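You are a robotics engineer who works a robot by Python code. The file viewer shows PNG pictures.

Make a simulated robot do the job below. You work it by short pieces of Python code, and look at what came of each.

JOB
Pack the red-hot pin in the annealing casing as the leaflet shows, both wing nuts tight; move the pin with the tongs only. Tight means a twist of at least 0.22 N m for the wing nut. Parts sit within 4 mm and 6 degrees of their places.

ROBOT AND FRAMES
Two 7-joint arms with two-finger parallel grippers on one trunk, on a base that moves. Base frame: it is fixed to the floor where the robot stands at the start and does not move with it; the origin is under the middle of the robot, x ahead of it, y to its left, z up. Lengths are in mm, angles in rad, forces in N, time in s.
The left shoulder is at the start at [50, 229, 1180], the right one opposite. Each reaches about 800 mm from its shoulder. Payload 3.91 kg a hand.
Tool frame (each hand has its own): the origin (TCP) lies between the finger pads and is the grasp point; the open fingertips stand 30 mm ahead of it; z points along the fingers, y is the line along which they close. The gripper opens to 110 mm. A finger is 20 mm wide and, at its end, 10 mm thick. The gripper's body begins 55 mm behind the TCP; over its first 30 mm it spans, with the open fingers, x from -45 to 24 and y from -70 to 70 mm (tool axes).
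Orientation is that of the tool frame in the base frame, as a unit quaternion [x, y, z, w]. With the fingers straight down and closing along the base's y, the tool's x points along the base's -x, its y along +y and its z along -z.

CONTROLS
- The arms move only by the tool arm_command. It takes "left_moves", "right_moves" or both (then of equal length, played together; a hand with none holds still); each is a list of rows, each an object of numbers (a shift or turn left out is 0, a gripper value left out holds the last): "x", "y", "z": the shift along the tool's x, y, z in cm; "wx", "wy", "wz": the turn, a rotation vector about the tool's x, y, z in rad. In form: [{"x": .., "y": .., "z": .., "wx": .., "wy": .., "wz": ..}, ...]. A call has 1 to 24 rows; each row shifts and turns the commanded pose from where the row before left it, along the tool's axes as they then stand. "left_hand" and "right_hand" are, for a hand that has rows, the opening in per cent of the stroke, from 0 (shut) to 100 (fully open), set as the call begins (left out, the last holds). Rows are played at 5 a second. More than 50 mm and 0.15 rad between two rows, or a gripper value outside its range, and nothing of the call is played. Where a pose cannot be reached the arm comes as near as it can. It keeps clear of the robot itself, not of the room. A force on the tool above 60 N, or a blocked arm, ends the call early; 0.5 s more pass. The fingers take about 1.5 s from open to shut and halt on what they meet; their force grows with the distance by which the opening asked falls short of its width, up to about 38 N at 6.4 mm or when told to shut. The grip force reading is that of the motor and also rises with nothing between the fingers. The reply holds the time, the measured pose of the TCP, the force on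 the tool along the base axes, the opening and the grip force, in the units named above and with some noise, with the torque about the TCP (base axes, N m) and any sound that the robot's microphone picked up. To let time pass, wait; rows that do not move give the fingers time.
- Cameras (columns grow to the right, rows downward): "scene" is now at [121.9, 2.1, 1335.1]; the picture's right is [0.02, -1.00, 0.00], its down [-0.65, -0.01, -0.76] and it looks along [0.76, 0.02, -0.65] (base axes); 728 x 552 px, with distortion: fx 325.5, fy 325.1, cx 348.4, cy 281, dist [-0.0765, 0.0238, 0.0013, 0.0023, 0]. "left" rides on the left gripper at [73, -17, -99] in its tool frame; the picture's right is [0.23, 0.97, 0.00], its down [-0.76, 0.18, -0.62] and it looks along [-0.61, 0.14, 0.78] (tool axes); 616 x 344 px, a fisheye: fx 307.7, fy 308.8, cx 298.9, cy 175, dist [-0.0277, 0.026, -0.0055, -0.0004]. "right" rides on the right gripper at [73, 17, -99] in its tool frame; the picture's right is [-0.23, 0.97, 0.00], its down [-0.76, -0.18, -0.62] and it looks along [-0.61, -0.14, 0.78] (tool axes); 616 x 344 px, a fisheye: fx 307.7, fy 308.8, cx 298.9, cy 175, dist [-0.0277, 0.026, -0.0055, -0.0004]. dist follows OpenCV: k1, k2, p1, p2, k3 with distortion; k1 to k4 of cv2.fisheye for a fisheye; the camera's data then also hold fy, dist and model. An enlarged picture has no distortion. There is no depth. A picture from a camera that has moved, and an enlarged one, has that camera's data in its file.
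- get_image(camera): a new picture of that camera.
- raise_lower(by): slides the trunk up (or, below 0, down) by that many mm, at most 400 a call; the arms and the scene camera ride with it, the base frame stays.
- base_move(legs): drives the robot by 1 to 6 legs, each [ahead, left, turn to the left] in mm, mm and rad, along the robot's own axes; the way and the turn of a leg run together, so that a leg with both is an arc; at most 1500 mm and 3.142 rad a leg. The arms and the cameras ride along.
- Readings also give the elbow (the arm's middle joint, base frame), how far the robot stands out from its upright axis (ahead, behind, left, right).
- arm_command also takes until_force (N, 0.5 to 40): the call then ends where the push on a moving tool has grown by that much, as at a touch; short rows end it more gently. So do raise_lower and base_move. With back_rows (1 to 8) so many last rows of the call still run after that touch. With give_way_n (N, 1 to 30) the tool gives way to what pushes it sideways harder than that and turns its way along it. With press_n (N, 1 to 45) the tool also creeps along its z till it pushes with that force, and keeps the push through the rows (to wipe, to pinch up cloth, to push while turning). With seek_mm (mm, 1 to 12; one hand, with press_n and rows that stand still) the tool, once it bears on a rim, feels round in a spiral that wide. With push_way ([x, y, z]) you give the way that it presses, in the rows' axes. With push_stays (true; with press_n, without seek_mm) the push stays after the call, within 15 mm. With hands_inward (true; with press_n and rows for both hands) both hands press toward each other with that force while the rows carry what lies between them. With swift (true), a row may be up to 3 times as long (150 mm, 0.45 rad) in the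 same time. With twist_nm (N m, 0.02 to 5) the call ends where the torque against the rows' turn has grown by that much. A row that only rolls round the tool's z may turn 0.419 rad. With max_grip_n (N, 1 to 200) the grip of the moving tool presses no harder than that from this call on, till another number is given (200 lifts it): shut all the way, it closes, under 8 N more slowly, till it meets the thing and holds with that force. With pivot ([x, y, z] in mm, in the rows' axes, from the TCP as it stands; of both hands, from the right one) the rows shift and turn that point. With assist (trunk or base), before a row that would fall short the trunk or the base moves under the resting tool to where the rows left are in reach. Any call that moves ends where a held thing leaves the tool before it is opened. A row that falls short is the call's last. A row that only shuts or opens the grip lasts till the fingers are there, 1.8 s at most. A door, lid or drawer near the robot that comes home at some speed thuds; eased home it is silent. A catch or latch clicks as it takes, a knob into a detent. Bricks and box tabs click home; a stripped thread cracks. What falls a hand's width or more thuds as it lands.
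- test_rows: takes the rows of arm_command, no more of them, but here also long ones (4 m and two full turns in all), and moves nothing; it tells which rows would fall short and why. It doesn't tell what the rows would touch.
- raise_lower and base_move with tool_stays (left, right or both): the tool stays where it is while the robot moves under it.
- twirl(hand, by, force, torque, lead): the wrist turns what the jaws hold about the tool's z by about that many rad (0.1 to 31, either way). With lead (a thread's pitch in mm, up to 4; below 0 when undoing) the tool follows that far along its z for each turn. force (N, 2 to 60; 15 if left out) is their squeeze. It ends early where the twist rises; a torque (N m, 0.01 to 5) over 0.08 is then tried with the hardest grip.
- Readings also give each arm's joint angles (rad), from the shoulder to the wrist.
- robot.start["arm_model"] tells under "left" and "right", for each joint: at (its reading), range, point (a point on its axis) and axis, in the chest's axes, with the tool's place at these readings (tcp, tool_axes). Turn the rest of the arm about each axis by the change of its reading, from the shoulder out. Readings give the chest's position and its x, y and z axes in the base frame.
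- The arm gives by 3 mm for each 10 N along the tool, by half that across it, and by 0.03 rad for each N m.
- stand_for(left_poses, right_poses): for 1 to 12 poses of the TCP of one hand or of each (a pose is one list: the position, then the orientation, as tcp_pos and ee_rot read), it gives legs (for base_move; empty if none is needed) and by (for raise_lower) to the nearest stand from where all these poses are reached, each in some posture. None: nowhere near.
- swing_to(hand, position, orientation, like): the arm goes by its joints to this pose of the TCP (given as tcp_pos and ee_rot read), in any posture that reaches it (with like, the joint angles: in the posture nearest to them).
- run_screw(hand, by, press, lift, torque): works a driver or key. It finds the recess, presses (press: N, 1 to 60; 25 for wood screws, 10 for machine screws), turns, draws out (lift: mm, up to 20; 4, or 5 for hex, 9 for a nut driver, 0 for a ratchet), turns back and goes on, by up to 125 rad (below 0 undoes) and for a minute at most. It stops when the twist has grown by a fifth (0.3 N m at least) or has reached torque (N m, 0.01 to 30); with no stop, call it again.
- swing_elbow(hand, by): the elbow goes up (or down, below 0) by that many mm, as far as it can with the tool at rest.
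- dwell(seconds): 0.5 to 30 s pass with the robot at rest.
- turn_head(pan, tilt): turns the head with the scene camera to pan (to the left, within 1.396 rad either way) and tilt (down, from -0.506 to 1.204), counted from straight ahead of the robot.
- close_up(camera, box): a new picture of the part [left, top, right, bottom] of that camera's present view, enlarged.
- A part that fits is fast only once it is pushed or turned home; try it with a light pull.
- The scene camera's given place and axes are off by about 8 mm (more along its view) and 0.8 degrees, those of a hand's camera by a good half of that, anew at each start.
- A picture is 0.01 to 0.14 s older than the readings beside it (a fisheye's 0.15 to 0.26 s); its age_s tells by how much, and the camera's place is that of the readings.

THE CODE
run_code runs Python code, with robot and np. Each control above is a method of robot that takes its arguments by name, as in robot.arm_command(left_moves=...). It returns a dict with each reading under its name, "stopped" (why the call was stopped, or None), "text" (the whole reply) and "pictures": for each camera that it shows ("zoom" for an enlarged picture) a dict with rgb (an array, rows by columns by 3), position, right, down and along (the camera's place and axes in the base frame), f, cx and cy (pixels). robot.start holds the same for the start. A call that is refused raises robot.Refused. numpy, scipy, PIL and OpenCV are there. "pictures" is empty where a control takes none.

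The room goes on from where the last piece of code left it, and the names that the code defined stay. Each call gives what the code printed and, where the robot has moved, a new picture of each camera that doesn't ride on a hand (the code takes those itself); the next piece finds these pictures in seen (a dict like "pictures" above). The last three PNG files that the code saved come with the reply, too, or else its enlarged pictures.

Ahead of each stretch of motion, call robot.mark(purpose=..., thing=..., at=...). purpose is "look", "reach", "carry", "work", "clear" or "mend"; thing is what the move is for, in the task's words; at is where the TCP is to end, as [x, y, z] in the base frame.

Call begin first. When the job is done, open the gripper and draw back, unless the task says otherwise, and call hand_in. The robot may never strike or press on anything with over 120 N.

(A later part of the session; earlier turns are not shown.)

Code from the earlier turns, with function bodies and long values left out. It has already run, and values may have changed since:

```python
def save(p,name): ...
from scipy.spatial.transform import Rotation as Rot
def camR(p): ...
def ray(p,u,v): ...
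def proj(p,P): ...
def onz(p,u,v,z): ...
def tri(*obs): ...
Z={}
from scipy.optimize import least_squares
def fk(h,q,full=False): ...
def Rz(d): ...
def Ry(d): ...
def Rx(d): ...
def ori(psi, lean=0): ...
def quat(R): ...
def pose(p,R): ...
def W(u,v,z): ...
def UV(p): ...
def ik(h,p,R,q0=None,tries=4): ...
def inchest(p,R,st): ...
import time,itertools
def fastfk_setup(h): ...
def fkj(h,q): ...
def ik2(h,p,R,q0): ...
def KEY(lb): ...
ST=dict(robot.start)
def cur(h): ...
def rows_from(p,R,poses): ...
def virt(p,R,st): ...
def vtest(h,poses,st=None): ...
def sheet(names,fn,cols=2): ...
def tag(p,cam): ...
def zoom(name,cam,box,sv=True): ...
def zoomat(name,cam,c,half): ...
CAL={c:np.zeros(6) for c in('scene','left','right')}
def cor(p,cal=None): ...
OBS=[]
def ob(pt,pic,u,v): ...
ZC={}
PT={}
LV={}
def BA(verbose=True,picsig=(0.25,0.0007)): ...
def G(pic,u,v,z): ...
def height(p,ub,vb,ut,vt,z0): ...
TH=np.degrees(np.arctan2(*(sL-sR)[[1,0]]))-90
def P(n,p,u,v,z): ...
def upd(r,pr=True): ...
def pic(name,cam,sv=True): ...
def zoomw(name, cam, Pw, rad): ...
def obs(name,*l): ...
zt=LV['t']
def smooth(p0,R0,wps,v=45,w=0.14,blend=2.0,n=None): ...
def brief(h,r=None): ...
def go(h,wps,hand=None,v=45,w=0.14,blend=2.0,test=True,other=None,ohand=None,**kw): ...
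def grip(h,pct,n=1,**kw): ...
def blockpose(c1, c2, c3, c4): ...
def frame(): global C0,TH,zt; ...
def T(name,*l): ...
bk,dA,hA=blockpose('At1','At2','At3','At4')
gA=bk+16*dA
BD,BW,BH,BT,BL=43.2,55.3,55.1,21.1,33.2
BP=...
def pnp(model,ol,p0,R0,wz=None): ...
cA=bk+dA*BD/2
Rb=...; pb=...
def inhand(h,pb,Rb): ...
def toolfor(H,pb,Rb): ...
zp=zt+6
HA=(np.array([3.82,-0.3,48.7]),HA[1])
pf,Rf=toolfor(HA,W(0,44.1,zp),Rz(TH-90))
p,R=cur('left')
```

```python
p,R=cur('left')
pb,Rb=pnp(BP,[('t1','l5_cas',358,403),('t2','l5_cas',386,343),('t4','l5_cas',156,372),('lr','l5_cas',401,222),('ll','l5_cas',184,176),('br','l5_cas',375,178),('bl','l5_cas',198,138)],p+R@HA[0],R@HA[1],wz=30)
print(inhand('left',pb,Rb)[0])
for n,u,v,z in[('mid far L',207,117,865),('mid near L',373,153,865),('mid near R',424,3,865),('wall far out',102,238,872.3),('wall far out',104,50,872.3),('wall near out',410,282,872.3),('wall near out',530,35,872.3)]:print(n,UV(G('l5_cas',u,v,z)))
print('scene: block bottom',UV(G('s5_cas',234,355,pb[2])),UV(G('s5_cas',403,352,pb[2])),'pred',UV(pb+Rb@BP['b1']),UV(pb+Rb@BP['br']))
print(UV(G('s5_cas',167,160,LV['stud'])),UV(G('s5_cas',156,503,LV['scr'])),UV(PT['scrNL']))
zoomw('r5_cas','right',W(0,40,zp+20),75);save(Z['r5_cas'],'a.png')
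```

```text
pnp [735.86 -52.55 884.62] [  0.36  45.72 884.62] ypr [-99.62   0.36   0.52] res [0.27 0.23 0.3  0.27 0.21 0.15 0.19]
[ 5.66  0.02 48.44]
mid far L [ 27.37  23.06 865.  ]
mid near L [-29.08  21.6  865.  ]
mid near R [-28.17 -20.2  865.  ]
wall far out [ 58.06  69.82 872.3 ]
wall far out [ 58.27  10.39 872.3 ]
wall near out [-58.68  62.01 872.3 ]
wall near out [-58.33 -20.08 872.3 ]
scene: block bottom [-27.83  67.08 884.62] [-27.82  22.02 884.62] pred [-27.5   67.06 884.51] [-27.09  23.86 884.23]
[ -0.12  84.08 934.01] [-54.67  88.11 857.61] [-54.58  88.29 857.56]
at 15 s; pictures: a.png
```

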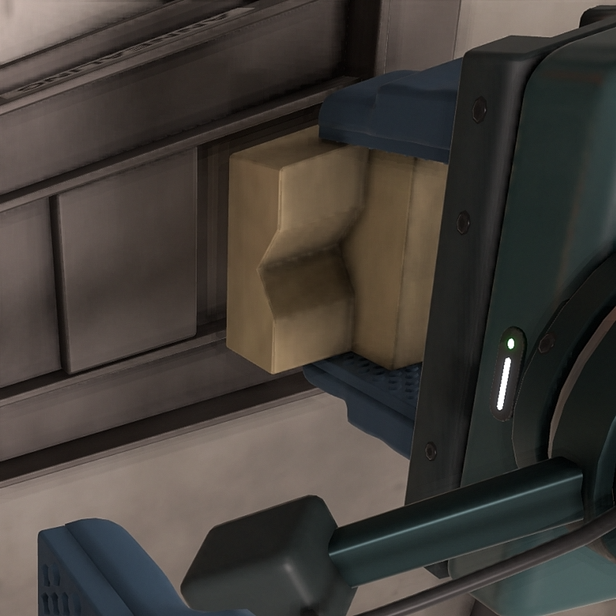

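```python
MOUNT={}
for h in('left','right'):
    sg=1 if h=='left' else -1
    p0=robot.start['pictures'][h];R0=Rot.from_quat(robot.start[h+'_ee_rot']).as_matrix()
    MOUNT[h]=(R0.T@(p0['position']-np.array(robot.start[h+'_tcp_pos'])),R0.T@camR(p0));print(h,MOUNT[h][0],np.round(MOUNT[h][1],4).tolist())
g=robot.get_image(camera='left');print(g.keys())
def fresh(h):
    ps=[];Rs=[]
    for i in range(3):
        p=robot.get_image(camera=h)['pictures'][h];R=camR(p)@MOUNT[h][1].T;R=Rot.from_matrix(R).as_matrix();ps.append(p['position']-R@MOUNT[h][0]);Rs.append(R)
    print(np.array(ps))
fresh('left');print(cur('left')[0])
```

```text
left [ 72.16 -15.91 -97.57] [[0.2258, -0.7608, -0.6085], [0.9742, 0.1774, 0.1396], [0.0018, -0.6243, 0.7812]]
right [ 73.5   17.1  -98.87] [[-0.2289, -0.7616, -0.6063], [0.9735, -0.1775, -0.1446], [0.0025, -0.6233, 0.782]]
dict_keys(['stopped', 'text', 'taken', 'pictures'])
[[736.82 -49.47 934.63]
 [736.82 -49.47 934.63]
 [736.82 -49.47 934.63]]
[736.5 -47.3 933.1]
at 15 s; pictures: none, as the robot has not moved
```

```python
for n in['l_foot','L1','l2_cas','L3','l3_A','L4','l4_A','L5','l5_cas','r_base','R1','r2_cas','r3_cas','r5_cas']:
    p=Z[n];t,R=p['tcp'][p['cam']];print(n,R.T@(p['position']-t),np.degrees(Rot.from_matrix(R.T@camR(p)@MOUNT[p['cam']][1].T).as_rotvec()) if n[0] in 'LR' else '',p['position'])
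r=upd(robot.test_rows(left_moves=[dict(z=0.1)]));print(r.keys())
```

```text
l_foot [ 72.16 -15.91 -97.57]  [ 242.9  141.8 1310.3]
L1 [ 71.89 -16.86 -99.98] [-0.11  0.02 -0.04] [ 625.2  117.7 1311.9]
l2_cas [ 71.82 -16.74 -99.98]  [ 625.2  117.7 1311.9]
L3 [ 73.69 -17.23 -98.65] [-0.12  0.17 -0.07] [ 768.7  329.9 1070.2]
l3_A [ 73.69 -17.23 -98.65]  [ 768.7  329.9 1070.2]
L4 [ 72.23 -17.59 -99.26] [ 0.06  0.11 -0.12] [775.6 331.9 997.5]
l4_A [ 72.23 -17.59 -99.26]  [775.6 331.9 997.5]
L5 [ 73.91 -17.14 -99.26] [-0.24  0.17 -0.09] [ 739.7 -123.7 1031.9]
l5_cas [ 73.91 -17.14 -99.26]  [ 739.7 -123.7 1031.9]
r_base [ 73.5   17.1  -98.87]  [ 293.2 -179.6 1249.9]
R1 [ 73.16  16.63 -97.15] [-0.05  0.02 -0.03] [ 595.3 -205.7 1248.3]
r2_cas [ 73.16  16.63 -97.15]  [ 595.3 -205.7 1248.3]
r3_cas [ 73.35  16.61 -97.01]  [ 595.2 -205.7 1248.2]
r5_cas [ 73.16  16.63 -97.15]  [ 595.4 -205.7 1248.3]
every row is in reach
dict_keys(['stopped', 'text', 'every row is in reach', 'pictures'])
at 15 s; pictures: scene
```

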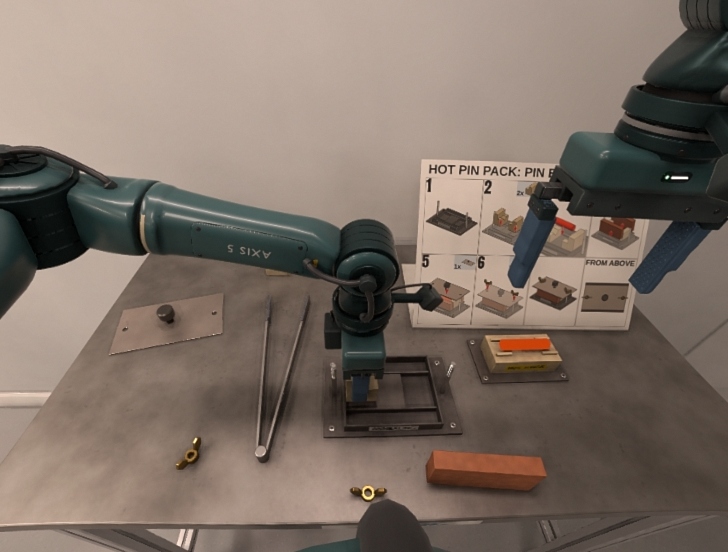

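```python
for h,sg in(('left',1),('right',-1)):
    al=np.array([-0.6073,sg*0.1425,0.7816]);al/=np.linalg.norm(al);rt=np.array([al[1],-al[0],0]);rt/=np.linalg.norm(rt)
    MOUNT[h]=(np.array([73,-17*sg,-99.]),np.stack([rt,np.cross(al,rt),al],1))
def sync(h):
    p=robot.get_image(camera=h)['pictures'][h];R=Rot.from_matrix(camR(p)@MOUNT[h][1].T)
    ST[h+'_tcp_pos']=np.round(p['position']-R.as_matrix()@MOUNT[h][0],2);ST[h+'_ee_rot']=R.as_quat()
_upd=upd
def upd(r,pr=True):
    _upd(r,pr)
    if 'left_tcp_pos' in r: sync('left');sync('right')
    return r
sync('left');sync('right');brief('left')
HA=inhand('left',pb,Rb);print(HA[0])
pf,Rf=toolfor((HA[0],np.diag([1.,-1,-1])),W(-0.2,44.6,zp),Rz(TH-90));print(UV(pf))
robot.mark(purpose='carry',thing='first cradle block',at=list(map(float,pf)))
r=go('left',[(pf+[0,0,20],Rf),(pf+[0,0,-4],Rf)],v=6,blend=1,until_force=6)
```

```text
left t 15.3 pos [736.27 -48.37 933.25] uv [  0.02  49.91 933.25] psi 79.87 z [0.005, 0.005, -1.0] F [-0.3, -0.6, -1.6] T [-0.03, -0.01, 0.03] gap 55.7 grip 37.8 q [1.627, 0.279, -1.813, 1.798, -1.574, 1.344, 0.017]
[ 4.46 -0.15 48.61]
[ -0.35  49.06 904.39]
rows 7
left t 17.4 pos [734.51 -49.84 904.46] uv [ -1.45  48.16 904.46] psi 79.81 z [0.004, -0.003, -1.0] F [-0.3, 0.8, -1.8] T [0.01, -0.06, -0.03] gap 55.7 grip 38.0 q [1.595, 0.269, -1.861, 1.782, -1.613, 1.288, 0.023]
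STOPPED stopped in row 7 (left hand): the force on the tool changed by as much as was asked; the commanded pose now lies on the row's line, as far along as the tool got
["left joints allow a turn about the tool's z of: [2.967, -2.967]", "stopped in row 7 (left hand): the force on the tool changed by as much as was asked; the commanded pose now lies on the row's line, as far along as the tool got"]
at 17 s; pictures: scene
```

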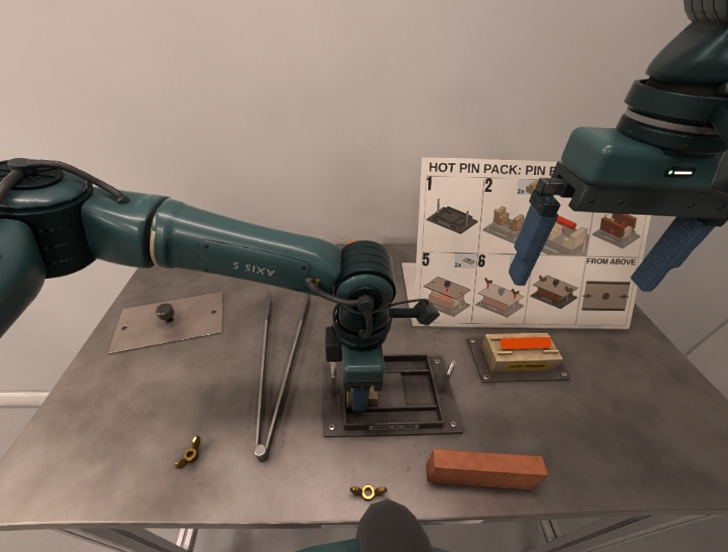

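```python
bk,dB,hB=blockpose('Bt2','Bt3','Bt4','Bt1');print(bk,dB,hB)
LB=12
gB=bk+16*dB;gB[2]=zt+51;RB=ori(hB,LB)
gB=gB-dB*15*np.sin(np.radians(LB))
p,R=cur('left');pr,Rr=cur('right')
print(vtest('left',[(p+[0,0,90],R),(gB-RB[:,2]*70,RB),(gB,RB)]))
robot.mark(purpose='clear',thing='first cradle block',at=list(map(float,p+[0,0,80])))
r=grip('left',70)
```

```text
[1053.2    58.24  904.82] [ 0.98 -0.22  0.  ] -12.787174642189367
every row is in reach
left t 18.2 pos [734.9  -50.43 904.57] uv [ -0.96  47.65 904.57] psi 79.81 z [0.003, -0.003, -1.0] F [-0.2, 0.3, 0.4] T [-0.01, 0.0, -0.01] gap 76.9 grip 0.0 q [1.595, 0.265, -1.859, 1.778, -1.611, 1.288, 0.023]
["left joints allow a turn about the tool's z of: [2.967, -2.967]"]
at 18 s; pictures: scene
```

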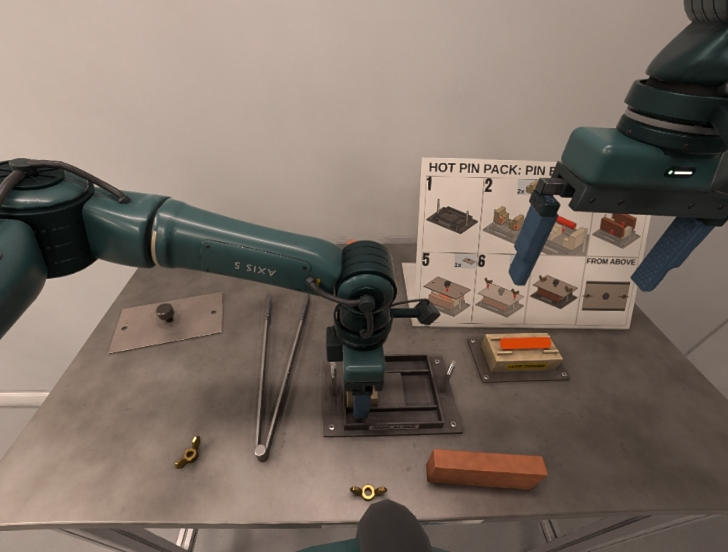

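```python
p,R=cur('left');pr,Rr=cur('right')
robot.mark(purpose='reach',thing='second cradle block',at=list(map(float,gB)))
r=go('left',[(p+[0,0,85],R),(W(150,130,1000),ori(35,6)),(gB-RB[:,2]*65,RB)],hand=75,other=[(W(-60,-290,1130),Rr)])
pic('L6','left');zoomw('l6_B','left',bk+21*dB-[0,0,25],55);save(Z['l6_B'],'a.png');zoomw('s6_cas','scene',W(0,10,zp+20),90);save(Z['s6_cas'],'b.png')
```

```text
rows 16
left t 22.0 pos [1051.93   58.37  964.8 ] uv [291.89 210.69 964.8 ] psi -12.76 z [0.195, -0.043, -0.98] F [-0.3, -1.2, -1.0] T [0.01, 0.0, 0.01] gap 82.7 grip 0.0 q [1.576, 0.281, -1.712, 0.721, -1.555, 1.302, -2.658]
["left joints allow a turn about the tool's z of: [0.349, -5.585]", "right joints allow a turn about the tool's z of: [5.236, -0.698]"]
right t 22.0 pos [ 616.3  -371.82 1132.49] uv [ -60.98 -289.63 1132.49] psi -14.54 z [-0.002, -0.0, -1.0] F [0.0, 0.3, 0.3] T [0.0, -0.01, 0.01] gap 110.2 grip 0.1 q [1.815, 1.29, -1.344, 2.03, -1.288, 1.948, -2.339]
at 22 s; pictures: scene, L6.png, a.png, b.png
```

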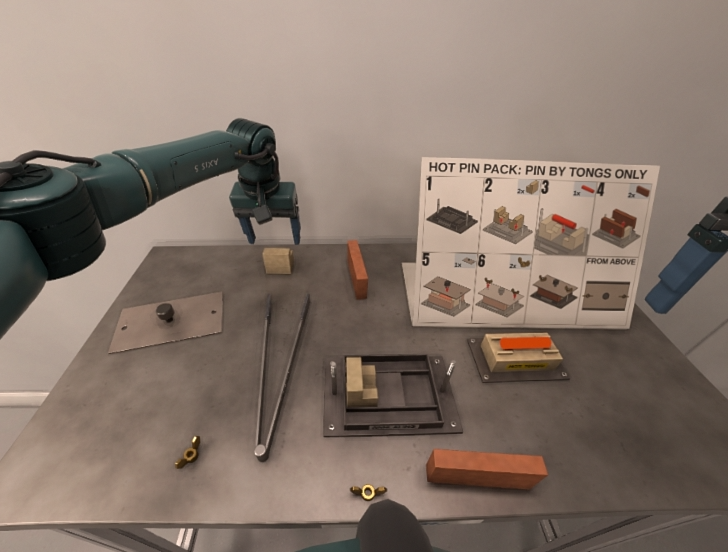

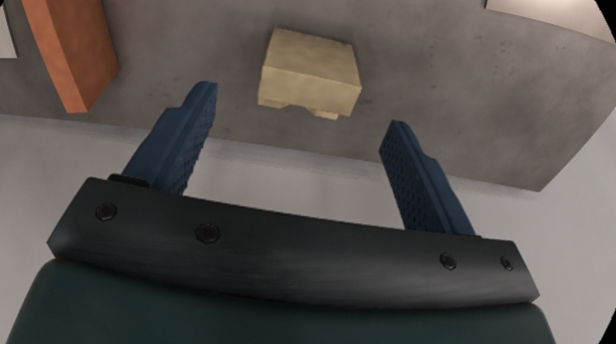

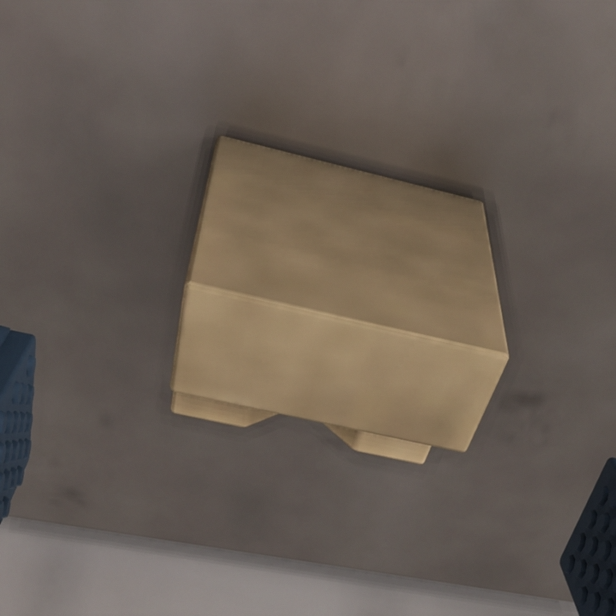

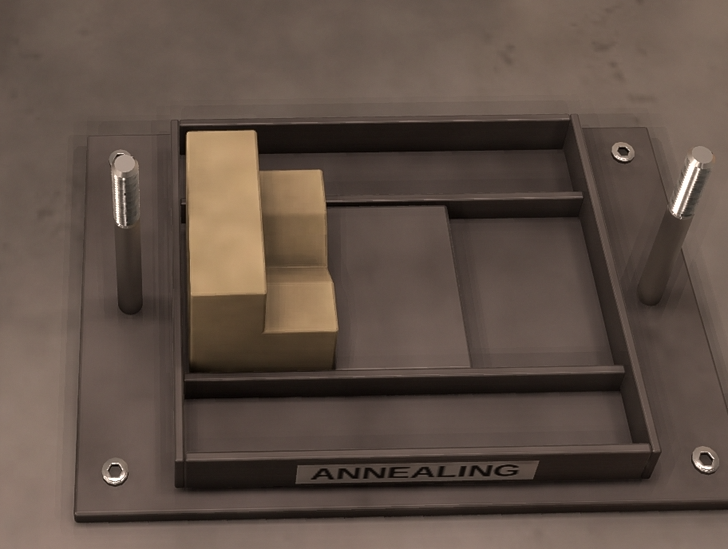

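```python
for n,u,v in[('Bt1',508,356),('Bt4',467,451),('Bt2',187,284),('Bt3',172,390),('Bb1',484,202),('Bb2',220,136)]: ob(n,'l6_B',u,v)
BA(['B']);frame();zp=zt+6
bk,dB,hB=blockpose('Bt2','Bt3','Bt4','Bt1');print(bk,dB,hB)
gB=bk+16*dB;gB[2]=zt+51;RB=ori(hB,LB)
gB=gB-dB*15*np.sin(np.radians(LB))
print(UV(G('s6_cas',190,295,zp+BH)),UV(G('s6_cas',266,294,zp+BH)),UV(G('s6_cas',256,130,zp+BH)),UV(G('s6_cas',186,131,zp+BH)),UV(G('s6_cas',125,163,LV['stud'])))
robot.mark(purpose='reach',thing='second cradle block',at=list(map(float,gB)))
r=go('left',[(gB-RB[:,2]*35,RB),(gB,RB,25)],blend=1.5)
r=grip('left',0)
zoomw('l7_B','left',bk+15*dB-[0,0,15],45);save(Z['l7_B'],'a.png')
```

```text
scene [-4.14  3.23 17.58] [-0.25 -0.02 -0.42] sd [0.58 1.19 1.03] [0.03 0.04 0.04]
left [-6.36 -4.01  1.82] [-0.79 -0.22  0.22] sd [0.25 0.34 1.56] [0.05 0.05 0.03]
right [ 1.14  2.89 -1.63] [ 0.28 -0.12  0.22] sd [0.43 0.57 1.57] [0.06 0.06 0.03]
hscr 853.0 1.5; lid 849.9 1.6; rest 882.9 1.5; scr 855.6 1.5; stud 932.1 1.5; t 848.2 1.5; top 902.7 1.5; 
Bb1 [1060.35   87.53  848.29] [0.52 0.34 1.61] [0.7  1.04 0.33]
Bb2 [1048.05   33.53  848.16] [0.49 0.32 1.6 ] [0.47 0.62 0.21]
Bt1 [1060.64   87.    902.73] [0.57 0.33 1.58] [0.71 0.55 0.24]
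Bt2 [1048.45   32.88  902.51] [0.54 0.33 1.58] [0.74 0.52 0.2 ]
Bt3 [1069.21   28.3   902.69] [0.59 0.34 1.58] [0.58 0.44 0.2 ]
Bt4 [1081.42   82.64  902.76] [0.63 0.35 1.58] [0.81 1.03 0.32]
C0 [727.66 -96.91   0.  ] -10.18009410228241 screws [ -0.55   0.22 855.56] [ -0.03  84.17 932.13]
[1054.54   59.94  902.62] [ 0.98 -0.22  0.  ] -12.678428987370635
[-28.86  65.86 909.28] [-28.95  44.14 909.28] [ 26.87  44.19 909.28] [ 26.89  66.08 909.28] [  0.15  84.2  932.07]
rows 4
left t 23.2 pos [1067.99   59.11  896.37] uv [307.39 213.72 896.37] psi -12.75 z [0.204, -0.047, -0.978] F [0.0, 0.2, -0.4] T [-0.05, -0.02, -0.01] gap 82.7 grip 0.1 q [1.44, 0.136, -1.702, 0.405, -1.552, 1.192, -2.822]
["left joints allow a turn about the tool's z of: [0.175, -5.76]"]
left t 24.4 pos [1067.92   58.77  896.52] uv [307.38 213.37 896.52] psi -12.77 z [0.205, -0.047, -0.978] F [0.3, -0.8, 0.8] T [0.01, -0.02, -0.04] gap 55.7 grip 38.4 q [1.44, 0.136, -1.702, 0.407, -1.552, 1.192, -2.82]
["left joints allow a turn about the tool's z of: [0.175, -5.76]"]
at 24 s; pictures: scene, a.png
```

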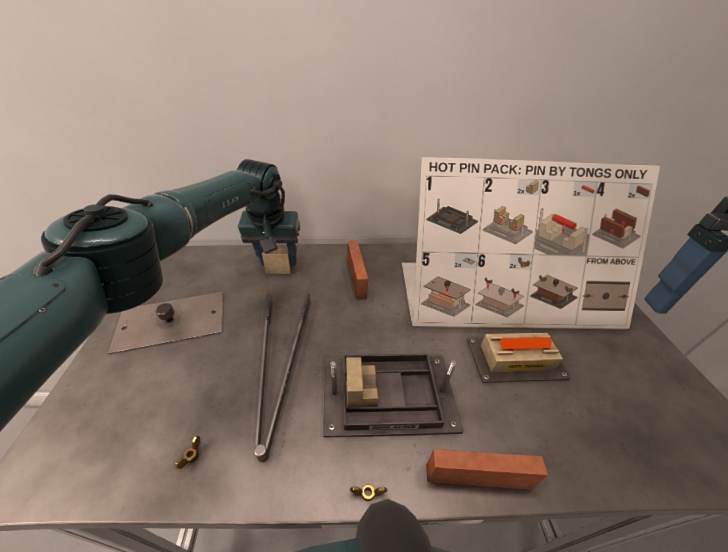

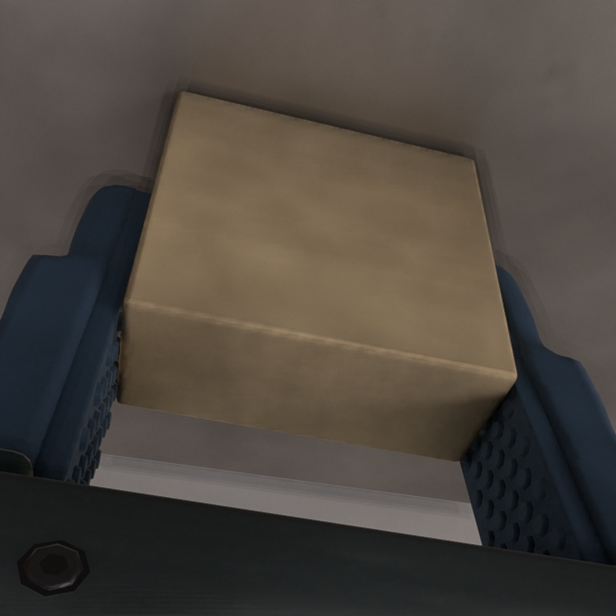

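```python
cB=bk+dB*BD/2;cB[2]=zt;print(cB)
pb,Rb=pnp(BP,[('t1','l7_B',125,303),('t4','l7_B',518,376),('t2','l7_B',118,402),('b1','l7_B',181,91),('b4','l7_B',475,159)],cB,Rz(hB),wz=100)
HB=inhand('left',pb,Rb);print(HB)
pf,Rf=toolfor((HB[0]*[1,0,1],HB[1]),W(0,-44.1,zp),Rz(TH+90));print(UV(pf))
robot.mark(purpose='carry',thing='second cradle block',at=list(map(float,pf)))
p,R=cur('left')
r=go('left',[(p+[-12,2,60],R),(W(130,60,1005),ori(45,LB)),(pf*[1,1,0]+[0,0,1005],Rf),(pf+[0,0,30],Rf,35)])
pic('L8','left');zoomw('l8_cas','left',W(0,-45,zp+15),85);save(Z['l8_cas'],'a.png');zoomw('s8_cas','scene',W(0,-30,zp+20),80);save(Z['s8_cas'],'b.png')
```

```text
[1075.62   55.2   848.18]
pnp [1074.72   55.78  848.77] [314.61 211.63 848.77] ypr [-12.66   0.02   0.11] res [0.2  0.15 0.14 0.16 0.23]
(array([ 2.89, -1.39, 48.22]), array([[-0.98,  0.  , -0.21],
       [ 0.  ,  1.  , -0.  ],
       [ 0.21, -0.  , -0.98]]))
[ -0.13 -51.41 901.93]
rows 17
left t 28.2 pos [ 717.34 -150.28  929.84] uv [ -0.73 -54.35 929.84] psi 79.64 z [0.041, 0.207, -0.978] F [-0.3, 0.4, -1.7] T [0.02, 0.02, 0.03] gap 55.7 grip 38.3 q [1.607, -0.187, -1.813, 1.297, -1.477, 1.552, -0.03]
["left joints allow a turn about the tool's z of: [2.967, -2.967]"]
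at 28 s; pictures: scene, L8.png, a.png, b.png
```

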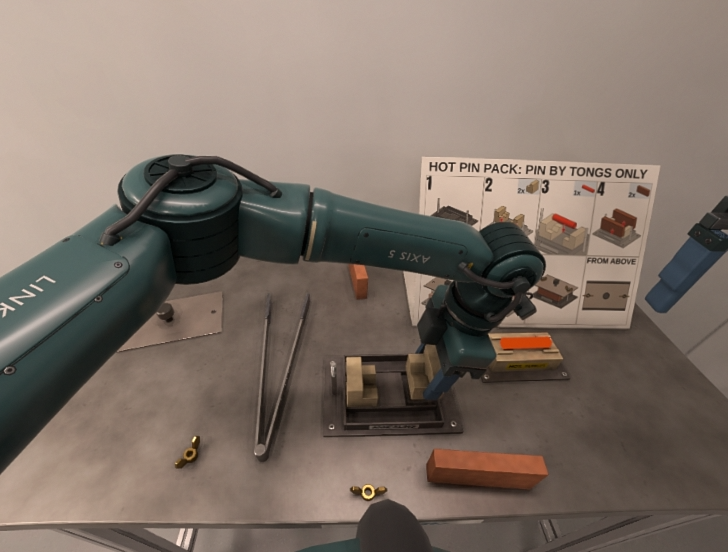

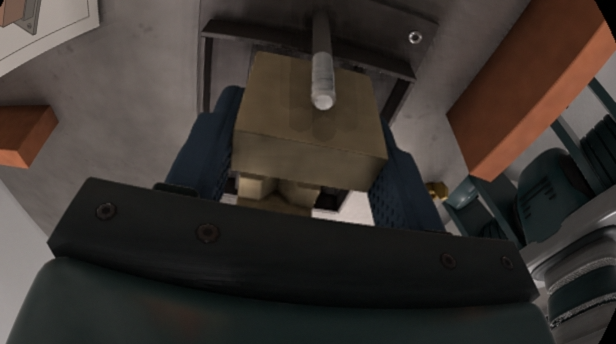

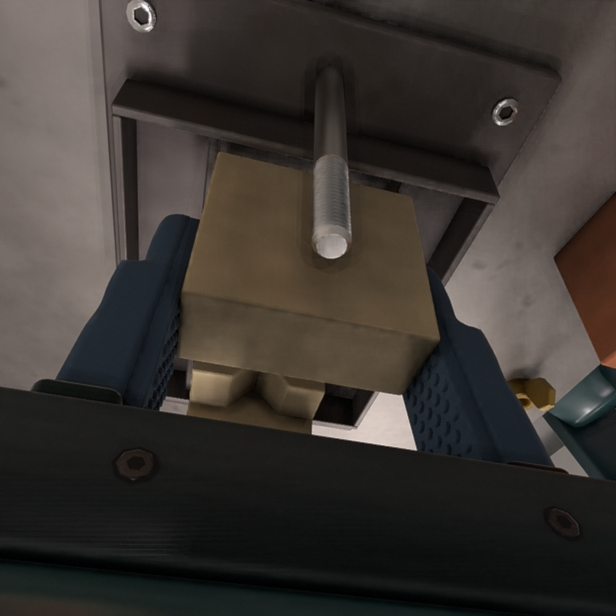

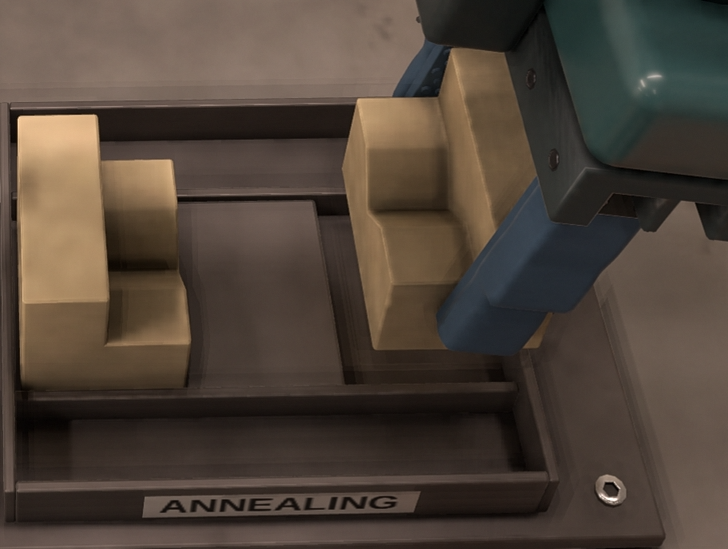

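```python
from scipy.sparse import lil_matrix
GC={};YC={};B0=np.zeros(3)
def gid(p): return (p['cam'],)+tuple(np.round(np.array(p['position'])/0.01).astype(int))
GROUPS=[]
def grp(p):
    for i,(c,o,Rm) in enumerate(GROUPS):
        if c==p['cam'] and np.linalg.norm(o-p['position'])<0.6 and np.abs(Rm-p['Rm']).max()<0.004: return i
    GROUPS.append((p['cam'],np.array(p['position']),p['Rm']));return len(GROUPS)-1
def isstart(p): return p['position'][0]<300 and p['position'][2]>1240 and abs(p['tcp']['left'][0][0]-315)<3
def cor(p,own=True):
    if isinstance(p,str): p=Z[p]
    c=CAL[p['cam']]+(GC.get(grp(p),0) if own else 0);Rm=p['Rm'];R=Rm@Rot.from_rotvec(c[3:]).as_matrix()@Rm.T@camR(p)
    o=np.array(p['position'])+Rm@c[:3]
    if isstart(p): Q=Rot.from_rotvec([0,0,B0[2]]).as_matrix();o=Q@o+[B0[0],B0[1],0];R=Q@R
    q=dict(p);q['position']=o;q['right'],q['down'],q['along']=R.T
    return q
def BA(verbose=True,picsig=(0.15,0.0006),gs=(0.3,0.0015)):
    global B0
    names=sorted({o[0] for o in OBS});ni={n:i for i,n in enumerate(names)};lv=sorted({z[0] for k,z in ZC.items() if z[0] and k in ni})
    cams=['scene','left','right'];loc=[]
    for pt,pc,u,v in OBS:
        p=Z[pc];o,d=ray(p,u,v);loc.append((ni[pt],cams.index(p['cam']),o,p['Rm'],p['Rm'].T@d,grp(p),isstart(p)))
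    gl=sorted({l[5] for l in loc});P0=[]
    for n in names:
        if n in PT: P0.append(PT[n]);continue
        os_=[(cor(pc),u,v) for pt,pc,u,v in OBS if pt==n]
        P0.append(tri(*os_)[0] if len(os_)>1 else onz(*os_[0],LV.get(ZC[n][0],860) if n in ZC else 880))
    o1=18;o2=o1+len(lv);o3=o2+3;o4=o3+6*len(gl)
    x0=np.r_[np.concatenate([CAL[c] for c in cams]),[LV.get(l,870) for l in lv],B0,np.concatenate([GC.get(g,np.zeros(6)) for g in gl]),np.array(P0).ravel()]
    sig=np.r_[5,5,10,[.008]*3,[3.]*3,[.005]*3,[3.]*3,[.005]*3];gsig=np.tile([gs[0]]*3+[gs[1]]*3,len(gl))
    pi,ci,O,RM,D,gi,s0=[np.array([l[k] for l in loc]) for k in range(7)];gi=np.array([gl.index(g) for g in gi])
    zc=[(ni[k],lv.index(l) if l else -1,off,s) for k,(l,off,s) in ZC.items() if k in ni];zi,zl,zo,zs=map(np.array,zip(*zc))
    yc=[]
    for k,(pc,y,s) in YC.items():
        p=Z[pc];yc.append((ni[k],p['Rm'][:,1],(np.array(p['position'])-p['Rm']@MOUNT[p['cam']][0])@p['Rm'][:,1]+y,s))
    def geo(x):
        c=x[:18].reshape(3,6)[ci]+x[o3:o4].reshape(-1,6)[gi];Pp=x[o4:].reshape(-1,3);Rc=Rot.from_rotvec(c[:,3:]).as_matrix()
        o=O+np.einsum('nij,nj->ni',RM,c[:,:3]);d=np.einsum('nij,nj->ni',RM,np.einsum('njk,nk->nj',Rc,D))
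        b=x[o2:o3];Q=Rot.from_rotvec([0,0,b[2]]).as_matrix();o[s0]=o[s0]@Q.T+[b[0],b[1],0];d[s0]=d[s0]@Q.T
        w=Pp[pi]-o;return np.cross(w,d),np.linalg.norm(w,axis=1),Pp
    def f(x):
        e,dist,Pp=geo(x);L=np.r_[x[o1:o2],0]
        return np.concatenate([(e/np.hypot(picsig[0],picsig[1]*dist)[:,None]).ravel(),x[:18]/sig,x[o2:o3]/[3,3,.005],x[o3:o4]/gsig,(Pp[zi,2]-L[zl]-zo)/zs,[(Pp[i]@a-y)/s for i,a,y,s in yc]])
    r=least_squares(f,x0,loss='soft_l1',f_scale=2.5,x_scale='jac',max_nfev=15);x=r.x
    sd=np.sqrt(np.diag(np.linalg.pinv(r.jac.T@r.jac,rcond=1e-15)))
    for i,c in enumerate(cams):
        CAL[c]=x[6*i:6*i+6].copy();print(c,CAL[c][:3],np.degrees(CAL[c][3:]),'sd',sd[6*i:6*i+3],np.degrees(sd[6*i+3:6*i+6]))
    B0=x[o2:o3].copy();print('B0',B0[:2],np.degrees(B0[2]))
    for i,g in enumerate(gl): GC[g]=x[o3+6*i:][:6].copy();print(' grp',g,GROUPS[g][0],GROUPS[g][1],GC[g][:3],np.degrees(GC[g][3:]))
    for i,l in enumerate(lv): LV[l]=x[o1+i];print(l,round(LV[l],1),round(sd[o1+i],1),end='; ')
    print();e,dist,Pp=geo(x)
    for i,n in enumerate(names):
        PT[n]=Pp[i].copy()
        if verbose is True or (verbose and any(n.startswith(v) for v in verbose)): print(n,PT[n],UV(PT[n]),sd[o4+3*i:][:3],np.linalg.norm(e[pi==i],axis=1))
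for n,pc,u,v,y,l in[('hA1','l4_A',425,520,1,'top'),('hA4','l4_A',103,467,-1,'top'),('hAbr','l4_A',454,162,1,'t'),('hAbl','l4_A',174,97,-1,'t'),('hB1','l7_B',125,303,-1,'top'),('hB4','l7_B',518,376,1,'top'),('hBb1','l7_B',181,91,-1,'t'),('hBb4','l7_B',475,159,1,'t')]:
    ob(n,pc,u,v);YC[n]=(pc,y*27.5,0.4);ZC[n]=(l,0,0.4)
obs('studR',('l8_cas',330,245));obs('scrFR',('l8_cas',141,15));obs('scrNR',('l8_cas',505,112),('s8_cas',611,489))
obs('studL',('s6_cas',125,163));obs('studR',('s6_cas',701,154));obs('scrNL',('s6_cas',115,471));obs('scrNR',('s6_cas',706,459));obs('scrFR',('s6_cas',623,152))
t0=time.time();BA(['B','stud','scr','hA','hB']);frame();print(time.time()-t0)
```

```text
scene [-4.57  2.24 17.65] [-0.23 -0.11 -0.53] sd [0.68 1.48 1.2 ] [0.07 0.08 0.07]
left [-6.35 -2.54  1.21] [-0.61 -0.31  0.06] sd [0.38 0.31 1.71] [0.07 0.08 0.08]
right [ 0.09  3.89 -2.96] [ 0.33 -0.13  0.07] sd [0.66 0.63 1.76] [0.08 0.08 0.09]
B0 [ 0.03 -0.68] -0.00575758650365446
 grp 0 scene [ 121.9    2.1 1335.1] [-0.09 -0.02 -0.03] [ 0.    0.04 -0.02]
 grp 1 right [ 293.2 -179.6 1249.9] [-0.25 -0.02  0.25] [ 0.02 -0.01  0.01]
 grp 2 left [ 242.9  141.8 1310.3] [ 0.24 -0.08 -0.2 ] [0.01 0.01 0.07]
 grp 3 scene [ 473.5   17.  1333.6] [0.11 0.01 0.06] [-0.   -0.02 -0.01]
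 grp 4 left [ 625.2  117.7 1311.9] [-0.08  0.13  0.38] [-0.08  0.06 -0.03]
 grp 5 right [ 595.3 -205.7 1248.3] [ 0.25  0.05 -0.29] [ 0.01 -0.   -0.  ]
 grp 6 left [ 768.7  329.9 1070.2] [-0.15 -0.05  0.05] [ 0.03 -0.07 -0.  ]
 grp 7 left [ 959.1   61.9 1047.2] [ 0.01 -0.25  0.04] [ 0.06 -0.    0.03]
 grp 8 left [775.6 331.9 997.5] [-0.    0.32 -0.01] [-0.07  0.   -0.01]
 grp 9 left [974.3  62.6 978. ] [0.01 0.15 0.03] [-0.02  0.   -0.01]
 grp 10 left [ 717.2 -244.  1011.3] [-0.05 -0.23 -0.27] [ 0.02 -0.02 -0.03]
 grp 11 scene [ 473.6   16.9 1329.5] [-0.03  0.    0.01] [-0.   -0.02  0.01]
 grp 12 scene [ 473.4   17.1 1330.3] [-0.01  0.02 -0.03] [-0.01  0.    0.01]
hscr 854.0 1.6; lid 851.2 1.7; rest 883.5 1.7; scr 856.1 1.6; stud 933.1 1.6; t 849.8 1.7; top 904.5 1.6; 
Bb1 [1060.     88.09  849.89] [294.4  240.83 849.89] [0.61 0.43 1.69] [0.25 0.54 0.03]
Bb2 [1047.9    34.29  849.82] [292.01 185.74 849.82] [0.58 0.42 1.69] [0.28 0.27 0.03]
Bt1 [1060.06   87.68  904.38] [294.53 240.43 904.38] [0.61 0.4  1.69] [0.09 0.23 0.02]
Bt2 [1048.14   33.87  904.19] [292.32 185.37 904.19] [0.57 0.39 1.69] [0.32 0.52 0.05]
Bt3 [1068.67   29.37  904.47] [313.32 184.56 904.47] [0.64 0.41 1.68] [0.11 0.26 0.03]
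Bt4 [1080.66   83.39  904.46] [315.57 239.86 904.46] [0.69 0.42 1.68] [0.07 0.61 0.06]
hA1 [683.43 375.05 904.55] [-126.95  456.71  904.55] [0.59 0.51 1.68] [0.04]
hA4 [726.66 409.51 904.47] [-90.49 498.28 904.47] [0.48 0.65 1.69] [0.02]
hAbl [753.56 375.68 849.78] [-58.04 469.73 849.78] [0.38 0.47 1.7 ] [0.03]
hAbr [711.05 341.26 849.64] [-93.79 428.34 849.64] [0.44 0.44 1.7 ] [0.09]
hB1 [1048.07   34.76  904.49] [292.09 186.23 904.49] [0.75 0.34 1.69] [0.05]
hB4 [1059.83   88.77  904.44] [294.12 241.46 904.44] [0.72 0.27 1.68] [0.01]
hBb1 [1047.84   35.06  849.78] [291.81 186.48 849.78] [0.63 0.3  1.7 ] [0.01]
hBb4 [1059.69   88.93  849.81] [293.95 241.6  849.81] [0.64 0.27 1.69] [0.02]
scrFL [796.79 -18.65 856.09] [ 54.21  89.25 856.09] [0.44 0.39 1.62] [0.11 0.12]
scrFR [ 765.94 -191.66  856.22] [ 54.42 -86.49 856.22] [0.41 0.4  1.6 ] [0.5  0.41 0.24 0.23 0.06]
scrNL [690.54   0.32 856.14] [-53.72  89.14 856.14] [0.37 0.34 1.63] [0.27 0.1  0.29 0.22 0.09]
scrNR [ 660.15 -173.18  856.07] [-52.97 -87.   856.07] [0.39 0.4  1.62] [0.51 0.26 0.2  0.46 0.25 0.21 0.04 0.2 ]
studL [743.27 -13.11 933.18] [  0.55  85.24 933.18] [0.37 0.32 1.63] [0.12 0.25 0.13 0.39 0.2 ]
studR [ 714.12 -178.82  933.03] [  1.14 -83.02 933.03] [0.35 0.38 1.62] [0.37 0.12 0.52 0.38 0.06 0.28]
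C0 [728.69 -95.97   0.  ] -10.009504866203613 screws [ -0.36   0.12 856.13] [ -0.04  84.13 933.18]
2.015252113342285
at 28 s; pictures: none, as the robot has not moved
```

```python
zp=zt+5.5
p,R=cur('left');BH=54.8;BW=55.2
pb,Rb=pnp(BP,[('t1','l8_cas',183,291),('t4','l8_cas',440,342),('t2','l8_cas',179,357),('b1','l8_cas',218,152),('b4','l8_cas',413,196)],p+R@HB[0],R@HB[1],wz=30)
pb2,Rb2=pnp(BP,[('t1','l8_cas',183,291),('t4','l8_cas',440,342),('t2','l8_cas',179,357),('b1','l8_cas',218,152),('b4','l8_cas',413,196),('bl','s8_cas',373,349),('b4','s8_cas',540,348),('lr','s8_cas',358,98),('ll','s8_cas',394,286),('t2','s8_cas',452,49)],p+R@HB[0],R@HB[1],wz=30)
HB=inhand('left',pb2,Rb2);print(HB[0])
for n,u,v in[('wall out FR',112,104),('wall out NR',499,197)]:print(n,UV(G('l8_cas',u,v,zp+16.5)))
print('mid',UV(G('s8_cas',316,201,zp+9)),UV(G('s8_cas',344,383,zp+9)))
```

```text
pnp [ 719.07 -143.37  883.17] [ -1.24 -48.35 883.17] ypr [80.06  0.26 -0.07] res [0.2  0.31 0.24 0.32 0.21]
pnp [ 719.18 -143.32  883.13] [ -1.14 -48.29 883.13] ypr [79.84  0.14 -0.31] res [0.21 0.45 0.11 0.31 0.32 0.58 0.18 0.12 0.54 0.29]
[ 2.83 -0.39 47.18]
wall out FR [ 57.55 -69.99 871.77]
wall out NR [-58.67 -69.92 871.77]
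mid [ 27.89 -21.43 864.27] [-27.93 -20.95 864.27]
at 28 s; pictures: none, as the robot has not moved
```

```python
pf,Rf=toolfor(HB,W(-0.2,-44.2,zp),Rz(TH+90));print(UV(pf))
robot.mark(purpose='carry',thing='second cradle block',at=list(map(float,pf)))
r=go('left',[(pf+[0,0,22],Rf),(pf+[0,0,-4],Rf)],v=6,blend=1,until_force=6)
p,R=cur('left');print(UV(p+R@HB[0]))
```

```text
[ -0.53 -51.48 901.97]
rows 7
left t 30.1 pos [ 719.75 -145.78  912.83] uv [ -0.15 -50.61 912.83] psi 79.53 z [0.04, 0.205, -0.978] F [0.3, -0.3, -2.8] T [0.0, -0.01, -0.02] gap 55.7 grip 38.3 q [1.581, -0.175, -1.838, 1.304, -1.497, 1.525, -0.03]
STOPPED stopped in row 6 (left hand): the force on the tool changed by as much as was asked; the commanded pose now lies on the row's line, as far along as the tool got
["left joints allow a turn about the tool's z of: [2.967, -2.967]", "stopped in row 6 (left hand): the force on the tool changed by as much as was asked; the commanded pose now lies on the row's line, as far along as the tool got"]
[  0.38 -43.51 866.11]
at 30 s; pictures: scene
```

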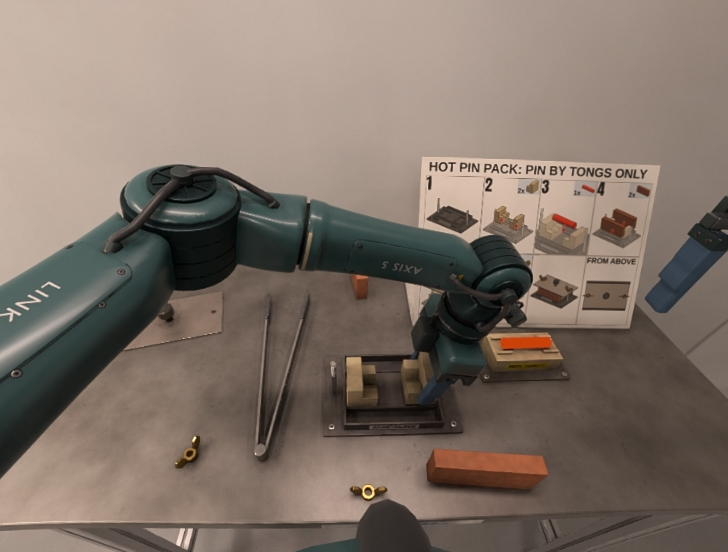

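```python
print(r['text'])
zoomw('s9_cas','scene',W(0,-35,zp+20),55);save(Z['s9_cas'],'b.png');zoomw('l9_cas','left',W(0,-60,zp+15),60);save(Z['l9_cas'],'a.png')
pic('R9','right')
```

```text
time_s: 30.1
left_tcp_pos: [719.3, -145.2, 913.6]
left_ee_rot: [-0.637, 0.763, 0.068, 0.083]
left_wrist_force: [0.3, -0.3, -2.8]
left_wrist_torque: [0.0, -0.01, -0.02]
left_finger_gap: 55.7
left_gripper_force: 38.3
left_joint angles: [1.581, -0.175, -1.838, 1.304, -1.497, 1.525, -0.03]
left_elbow: [735.2, 108.1, 1172.7]
right_tcp_pos: [617.2, -371.7, 1132.5]
right_ee_rot: [0.126, 0.992, 0.001, -0.001]
right_wrist_force: [0.4, -0.5, -0.1]
right_wrist_torque: [0.03, 0.01, 0.05]
right_finger_gap: 110.2
right_gripper_force: 0.0
right_joint angles: [1.817, 1.29, -1.344, 2.028, -1.288, 1.95, -2.339]
right_elbow: [368.2, -499.3, 1207.8]
left joints allow a turn about the tool's z of: [2.967, -2.967]
trunk travel left (down, up): [-396.0, 107.0]
robot x, y, heading: [352.7, 41.5, -0.255]
stands out: [459.0, 295.0, 295.0, 586.0]
chest position: [354.9, 42.5, 1176.1]
chest axes: [[0.9681, -0.2506, -0.0002], [0.2506, 0.9681, 0.0001], [0.0001, -0.0001, 1.0]]
head pan, tilt: [0.049, 0.723]
stopped in row 6 (left hand): the force on the tool changed by as much as was asked; the commanded pose now lies on the row's line, as far along as the tool got
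at 30 s; pictures: b.png, a.png, R9.png
```

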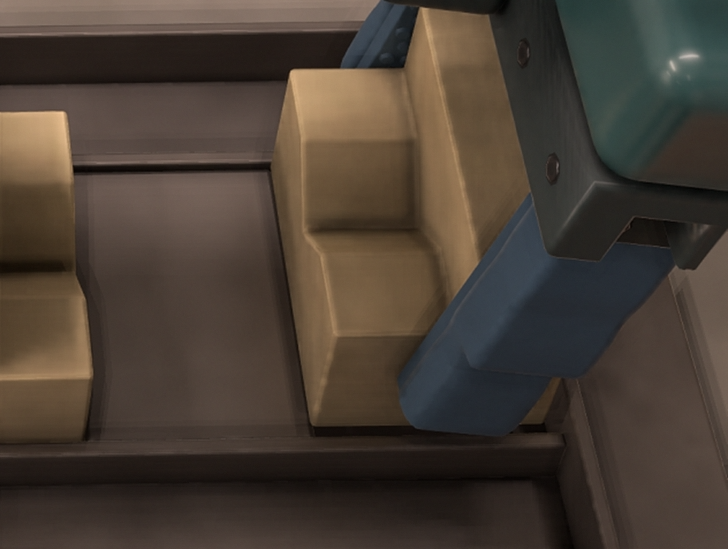

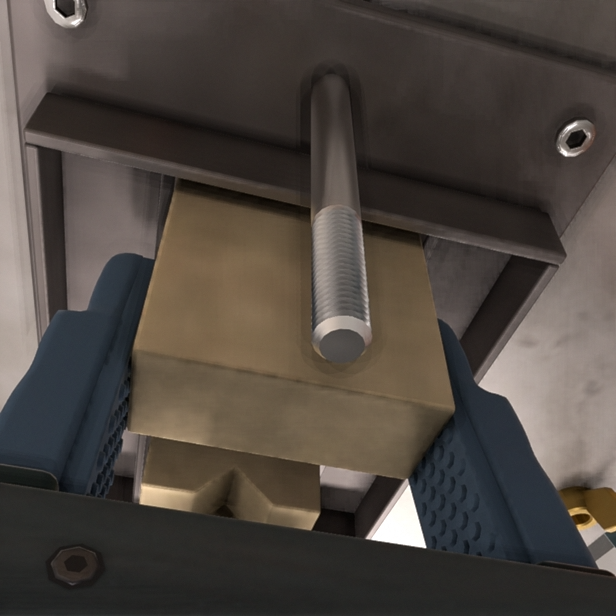

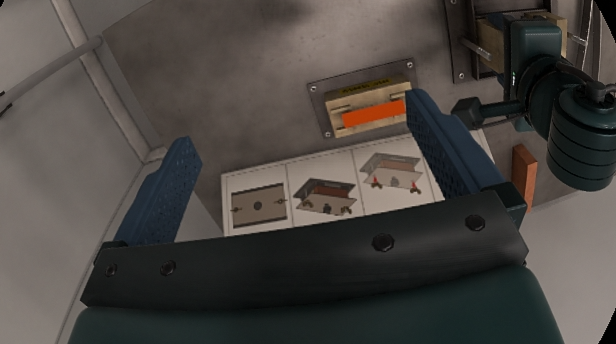

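```python
print(UV(G('s9_cas',312,426,866)),UV(G('s9_cas',312,436,866)),UV(G('s9_cas',150,163,866)),UV(G('s9_cas',150,152,866)),UV(G('s9_cas',272,165,866)))
def D(du,dv,dz): return Rz(TH)@np.array([du,dv,dz],float)
def steps(h,poses,**kw):
    r=upd(robot.arm_command(**{h+'_moves':rows_from(*cur(h),poses)},**kw),False);brief(h,r);return r
p,R=cur('left');R2=Rz(0.3)@R
robot.mark(purpose='carry',thing='second cradle block',at=list(map(float,p+D(-1.2,-0.6,-11))))
r=steps('left',[(p+D(-1.2,-0.6,0.8),R2),(p+D(-1.2,-0.6,-3),R2),(p+D(-1.2,-0.6,-9),R2),(p+D(-1.2,-0.6,-15),R2)],until_force=6)
p,R=cur('left');print(UV(p+R@HB[0]))
```

```text
[-27.32 -20.47 866.  ] [-29.26 -20.17 866.  ] [ 29.1    3.67 866.  ] [ 31.65   3.39 866.  ] [ 28.18 -20.96 866.  ]
left t 31.3 pos [ 719.71 -145.45  912.2 ] uv [ -0.25 -50.29 912.2 ] psi 80.04 z [0.033, 0.208, -0.977] F [-0.4, -0.4, -2.1] T [0.02, 0.0, 0.01] gap 55.7 grip 38.0 q [1.576, -0.176, -1.838, 1.295, -1.494, 1.527, -0.03]
STOPPED stopped in row 4 (left hand): the force on the tool changed by as much as was asked; the commanded pose now lies on the row's line, as far along as the tool got
["left joints allow a turn about the tool's z of: [2.967, -2.967]", "stopped in row 4 (left hand): the force on the tool changed by as much as was asked; the commanded pose now lies on the row's line, as far along as the tool got"]
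[ -0.04 -43.1  865.49]
at 31 s; pictures: scene
```

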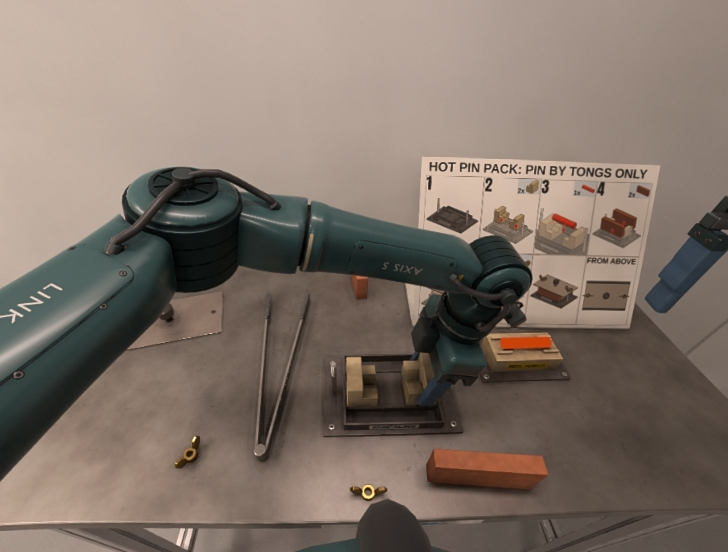

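```python
zoomw('s10a','scene',W(-25,-25,865),18);zoomw('s10b','scene',W(25,-22,865),18);zoomw('s10c','scene',W(-28,-62,865),18);zoomw('l10','left',W(0,-66,868),45)
sheet(['s10a','s10b','s10c','l10'],'a.png')
```

```text
a.png cell 728 616
at 31 s; pictures: a.png
```

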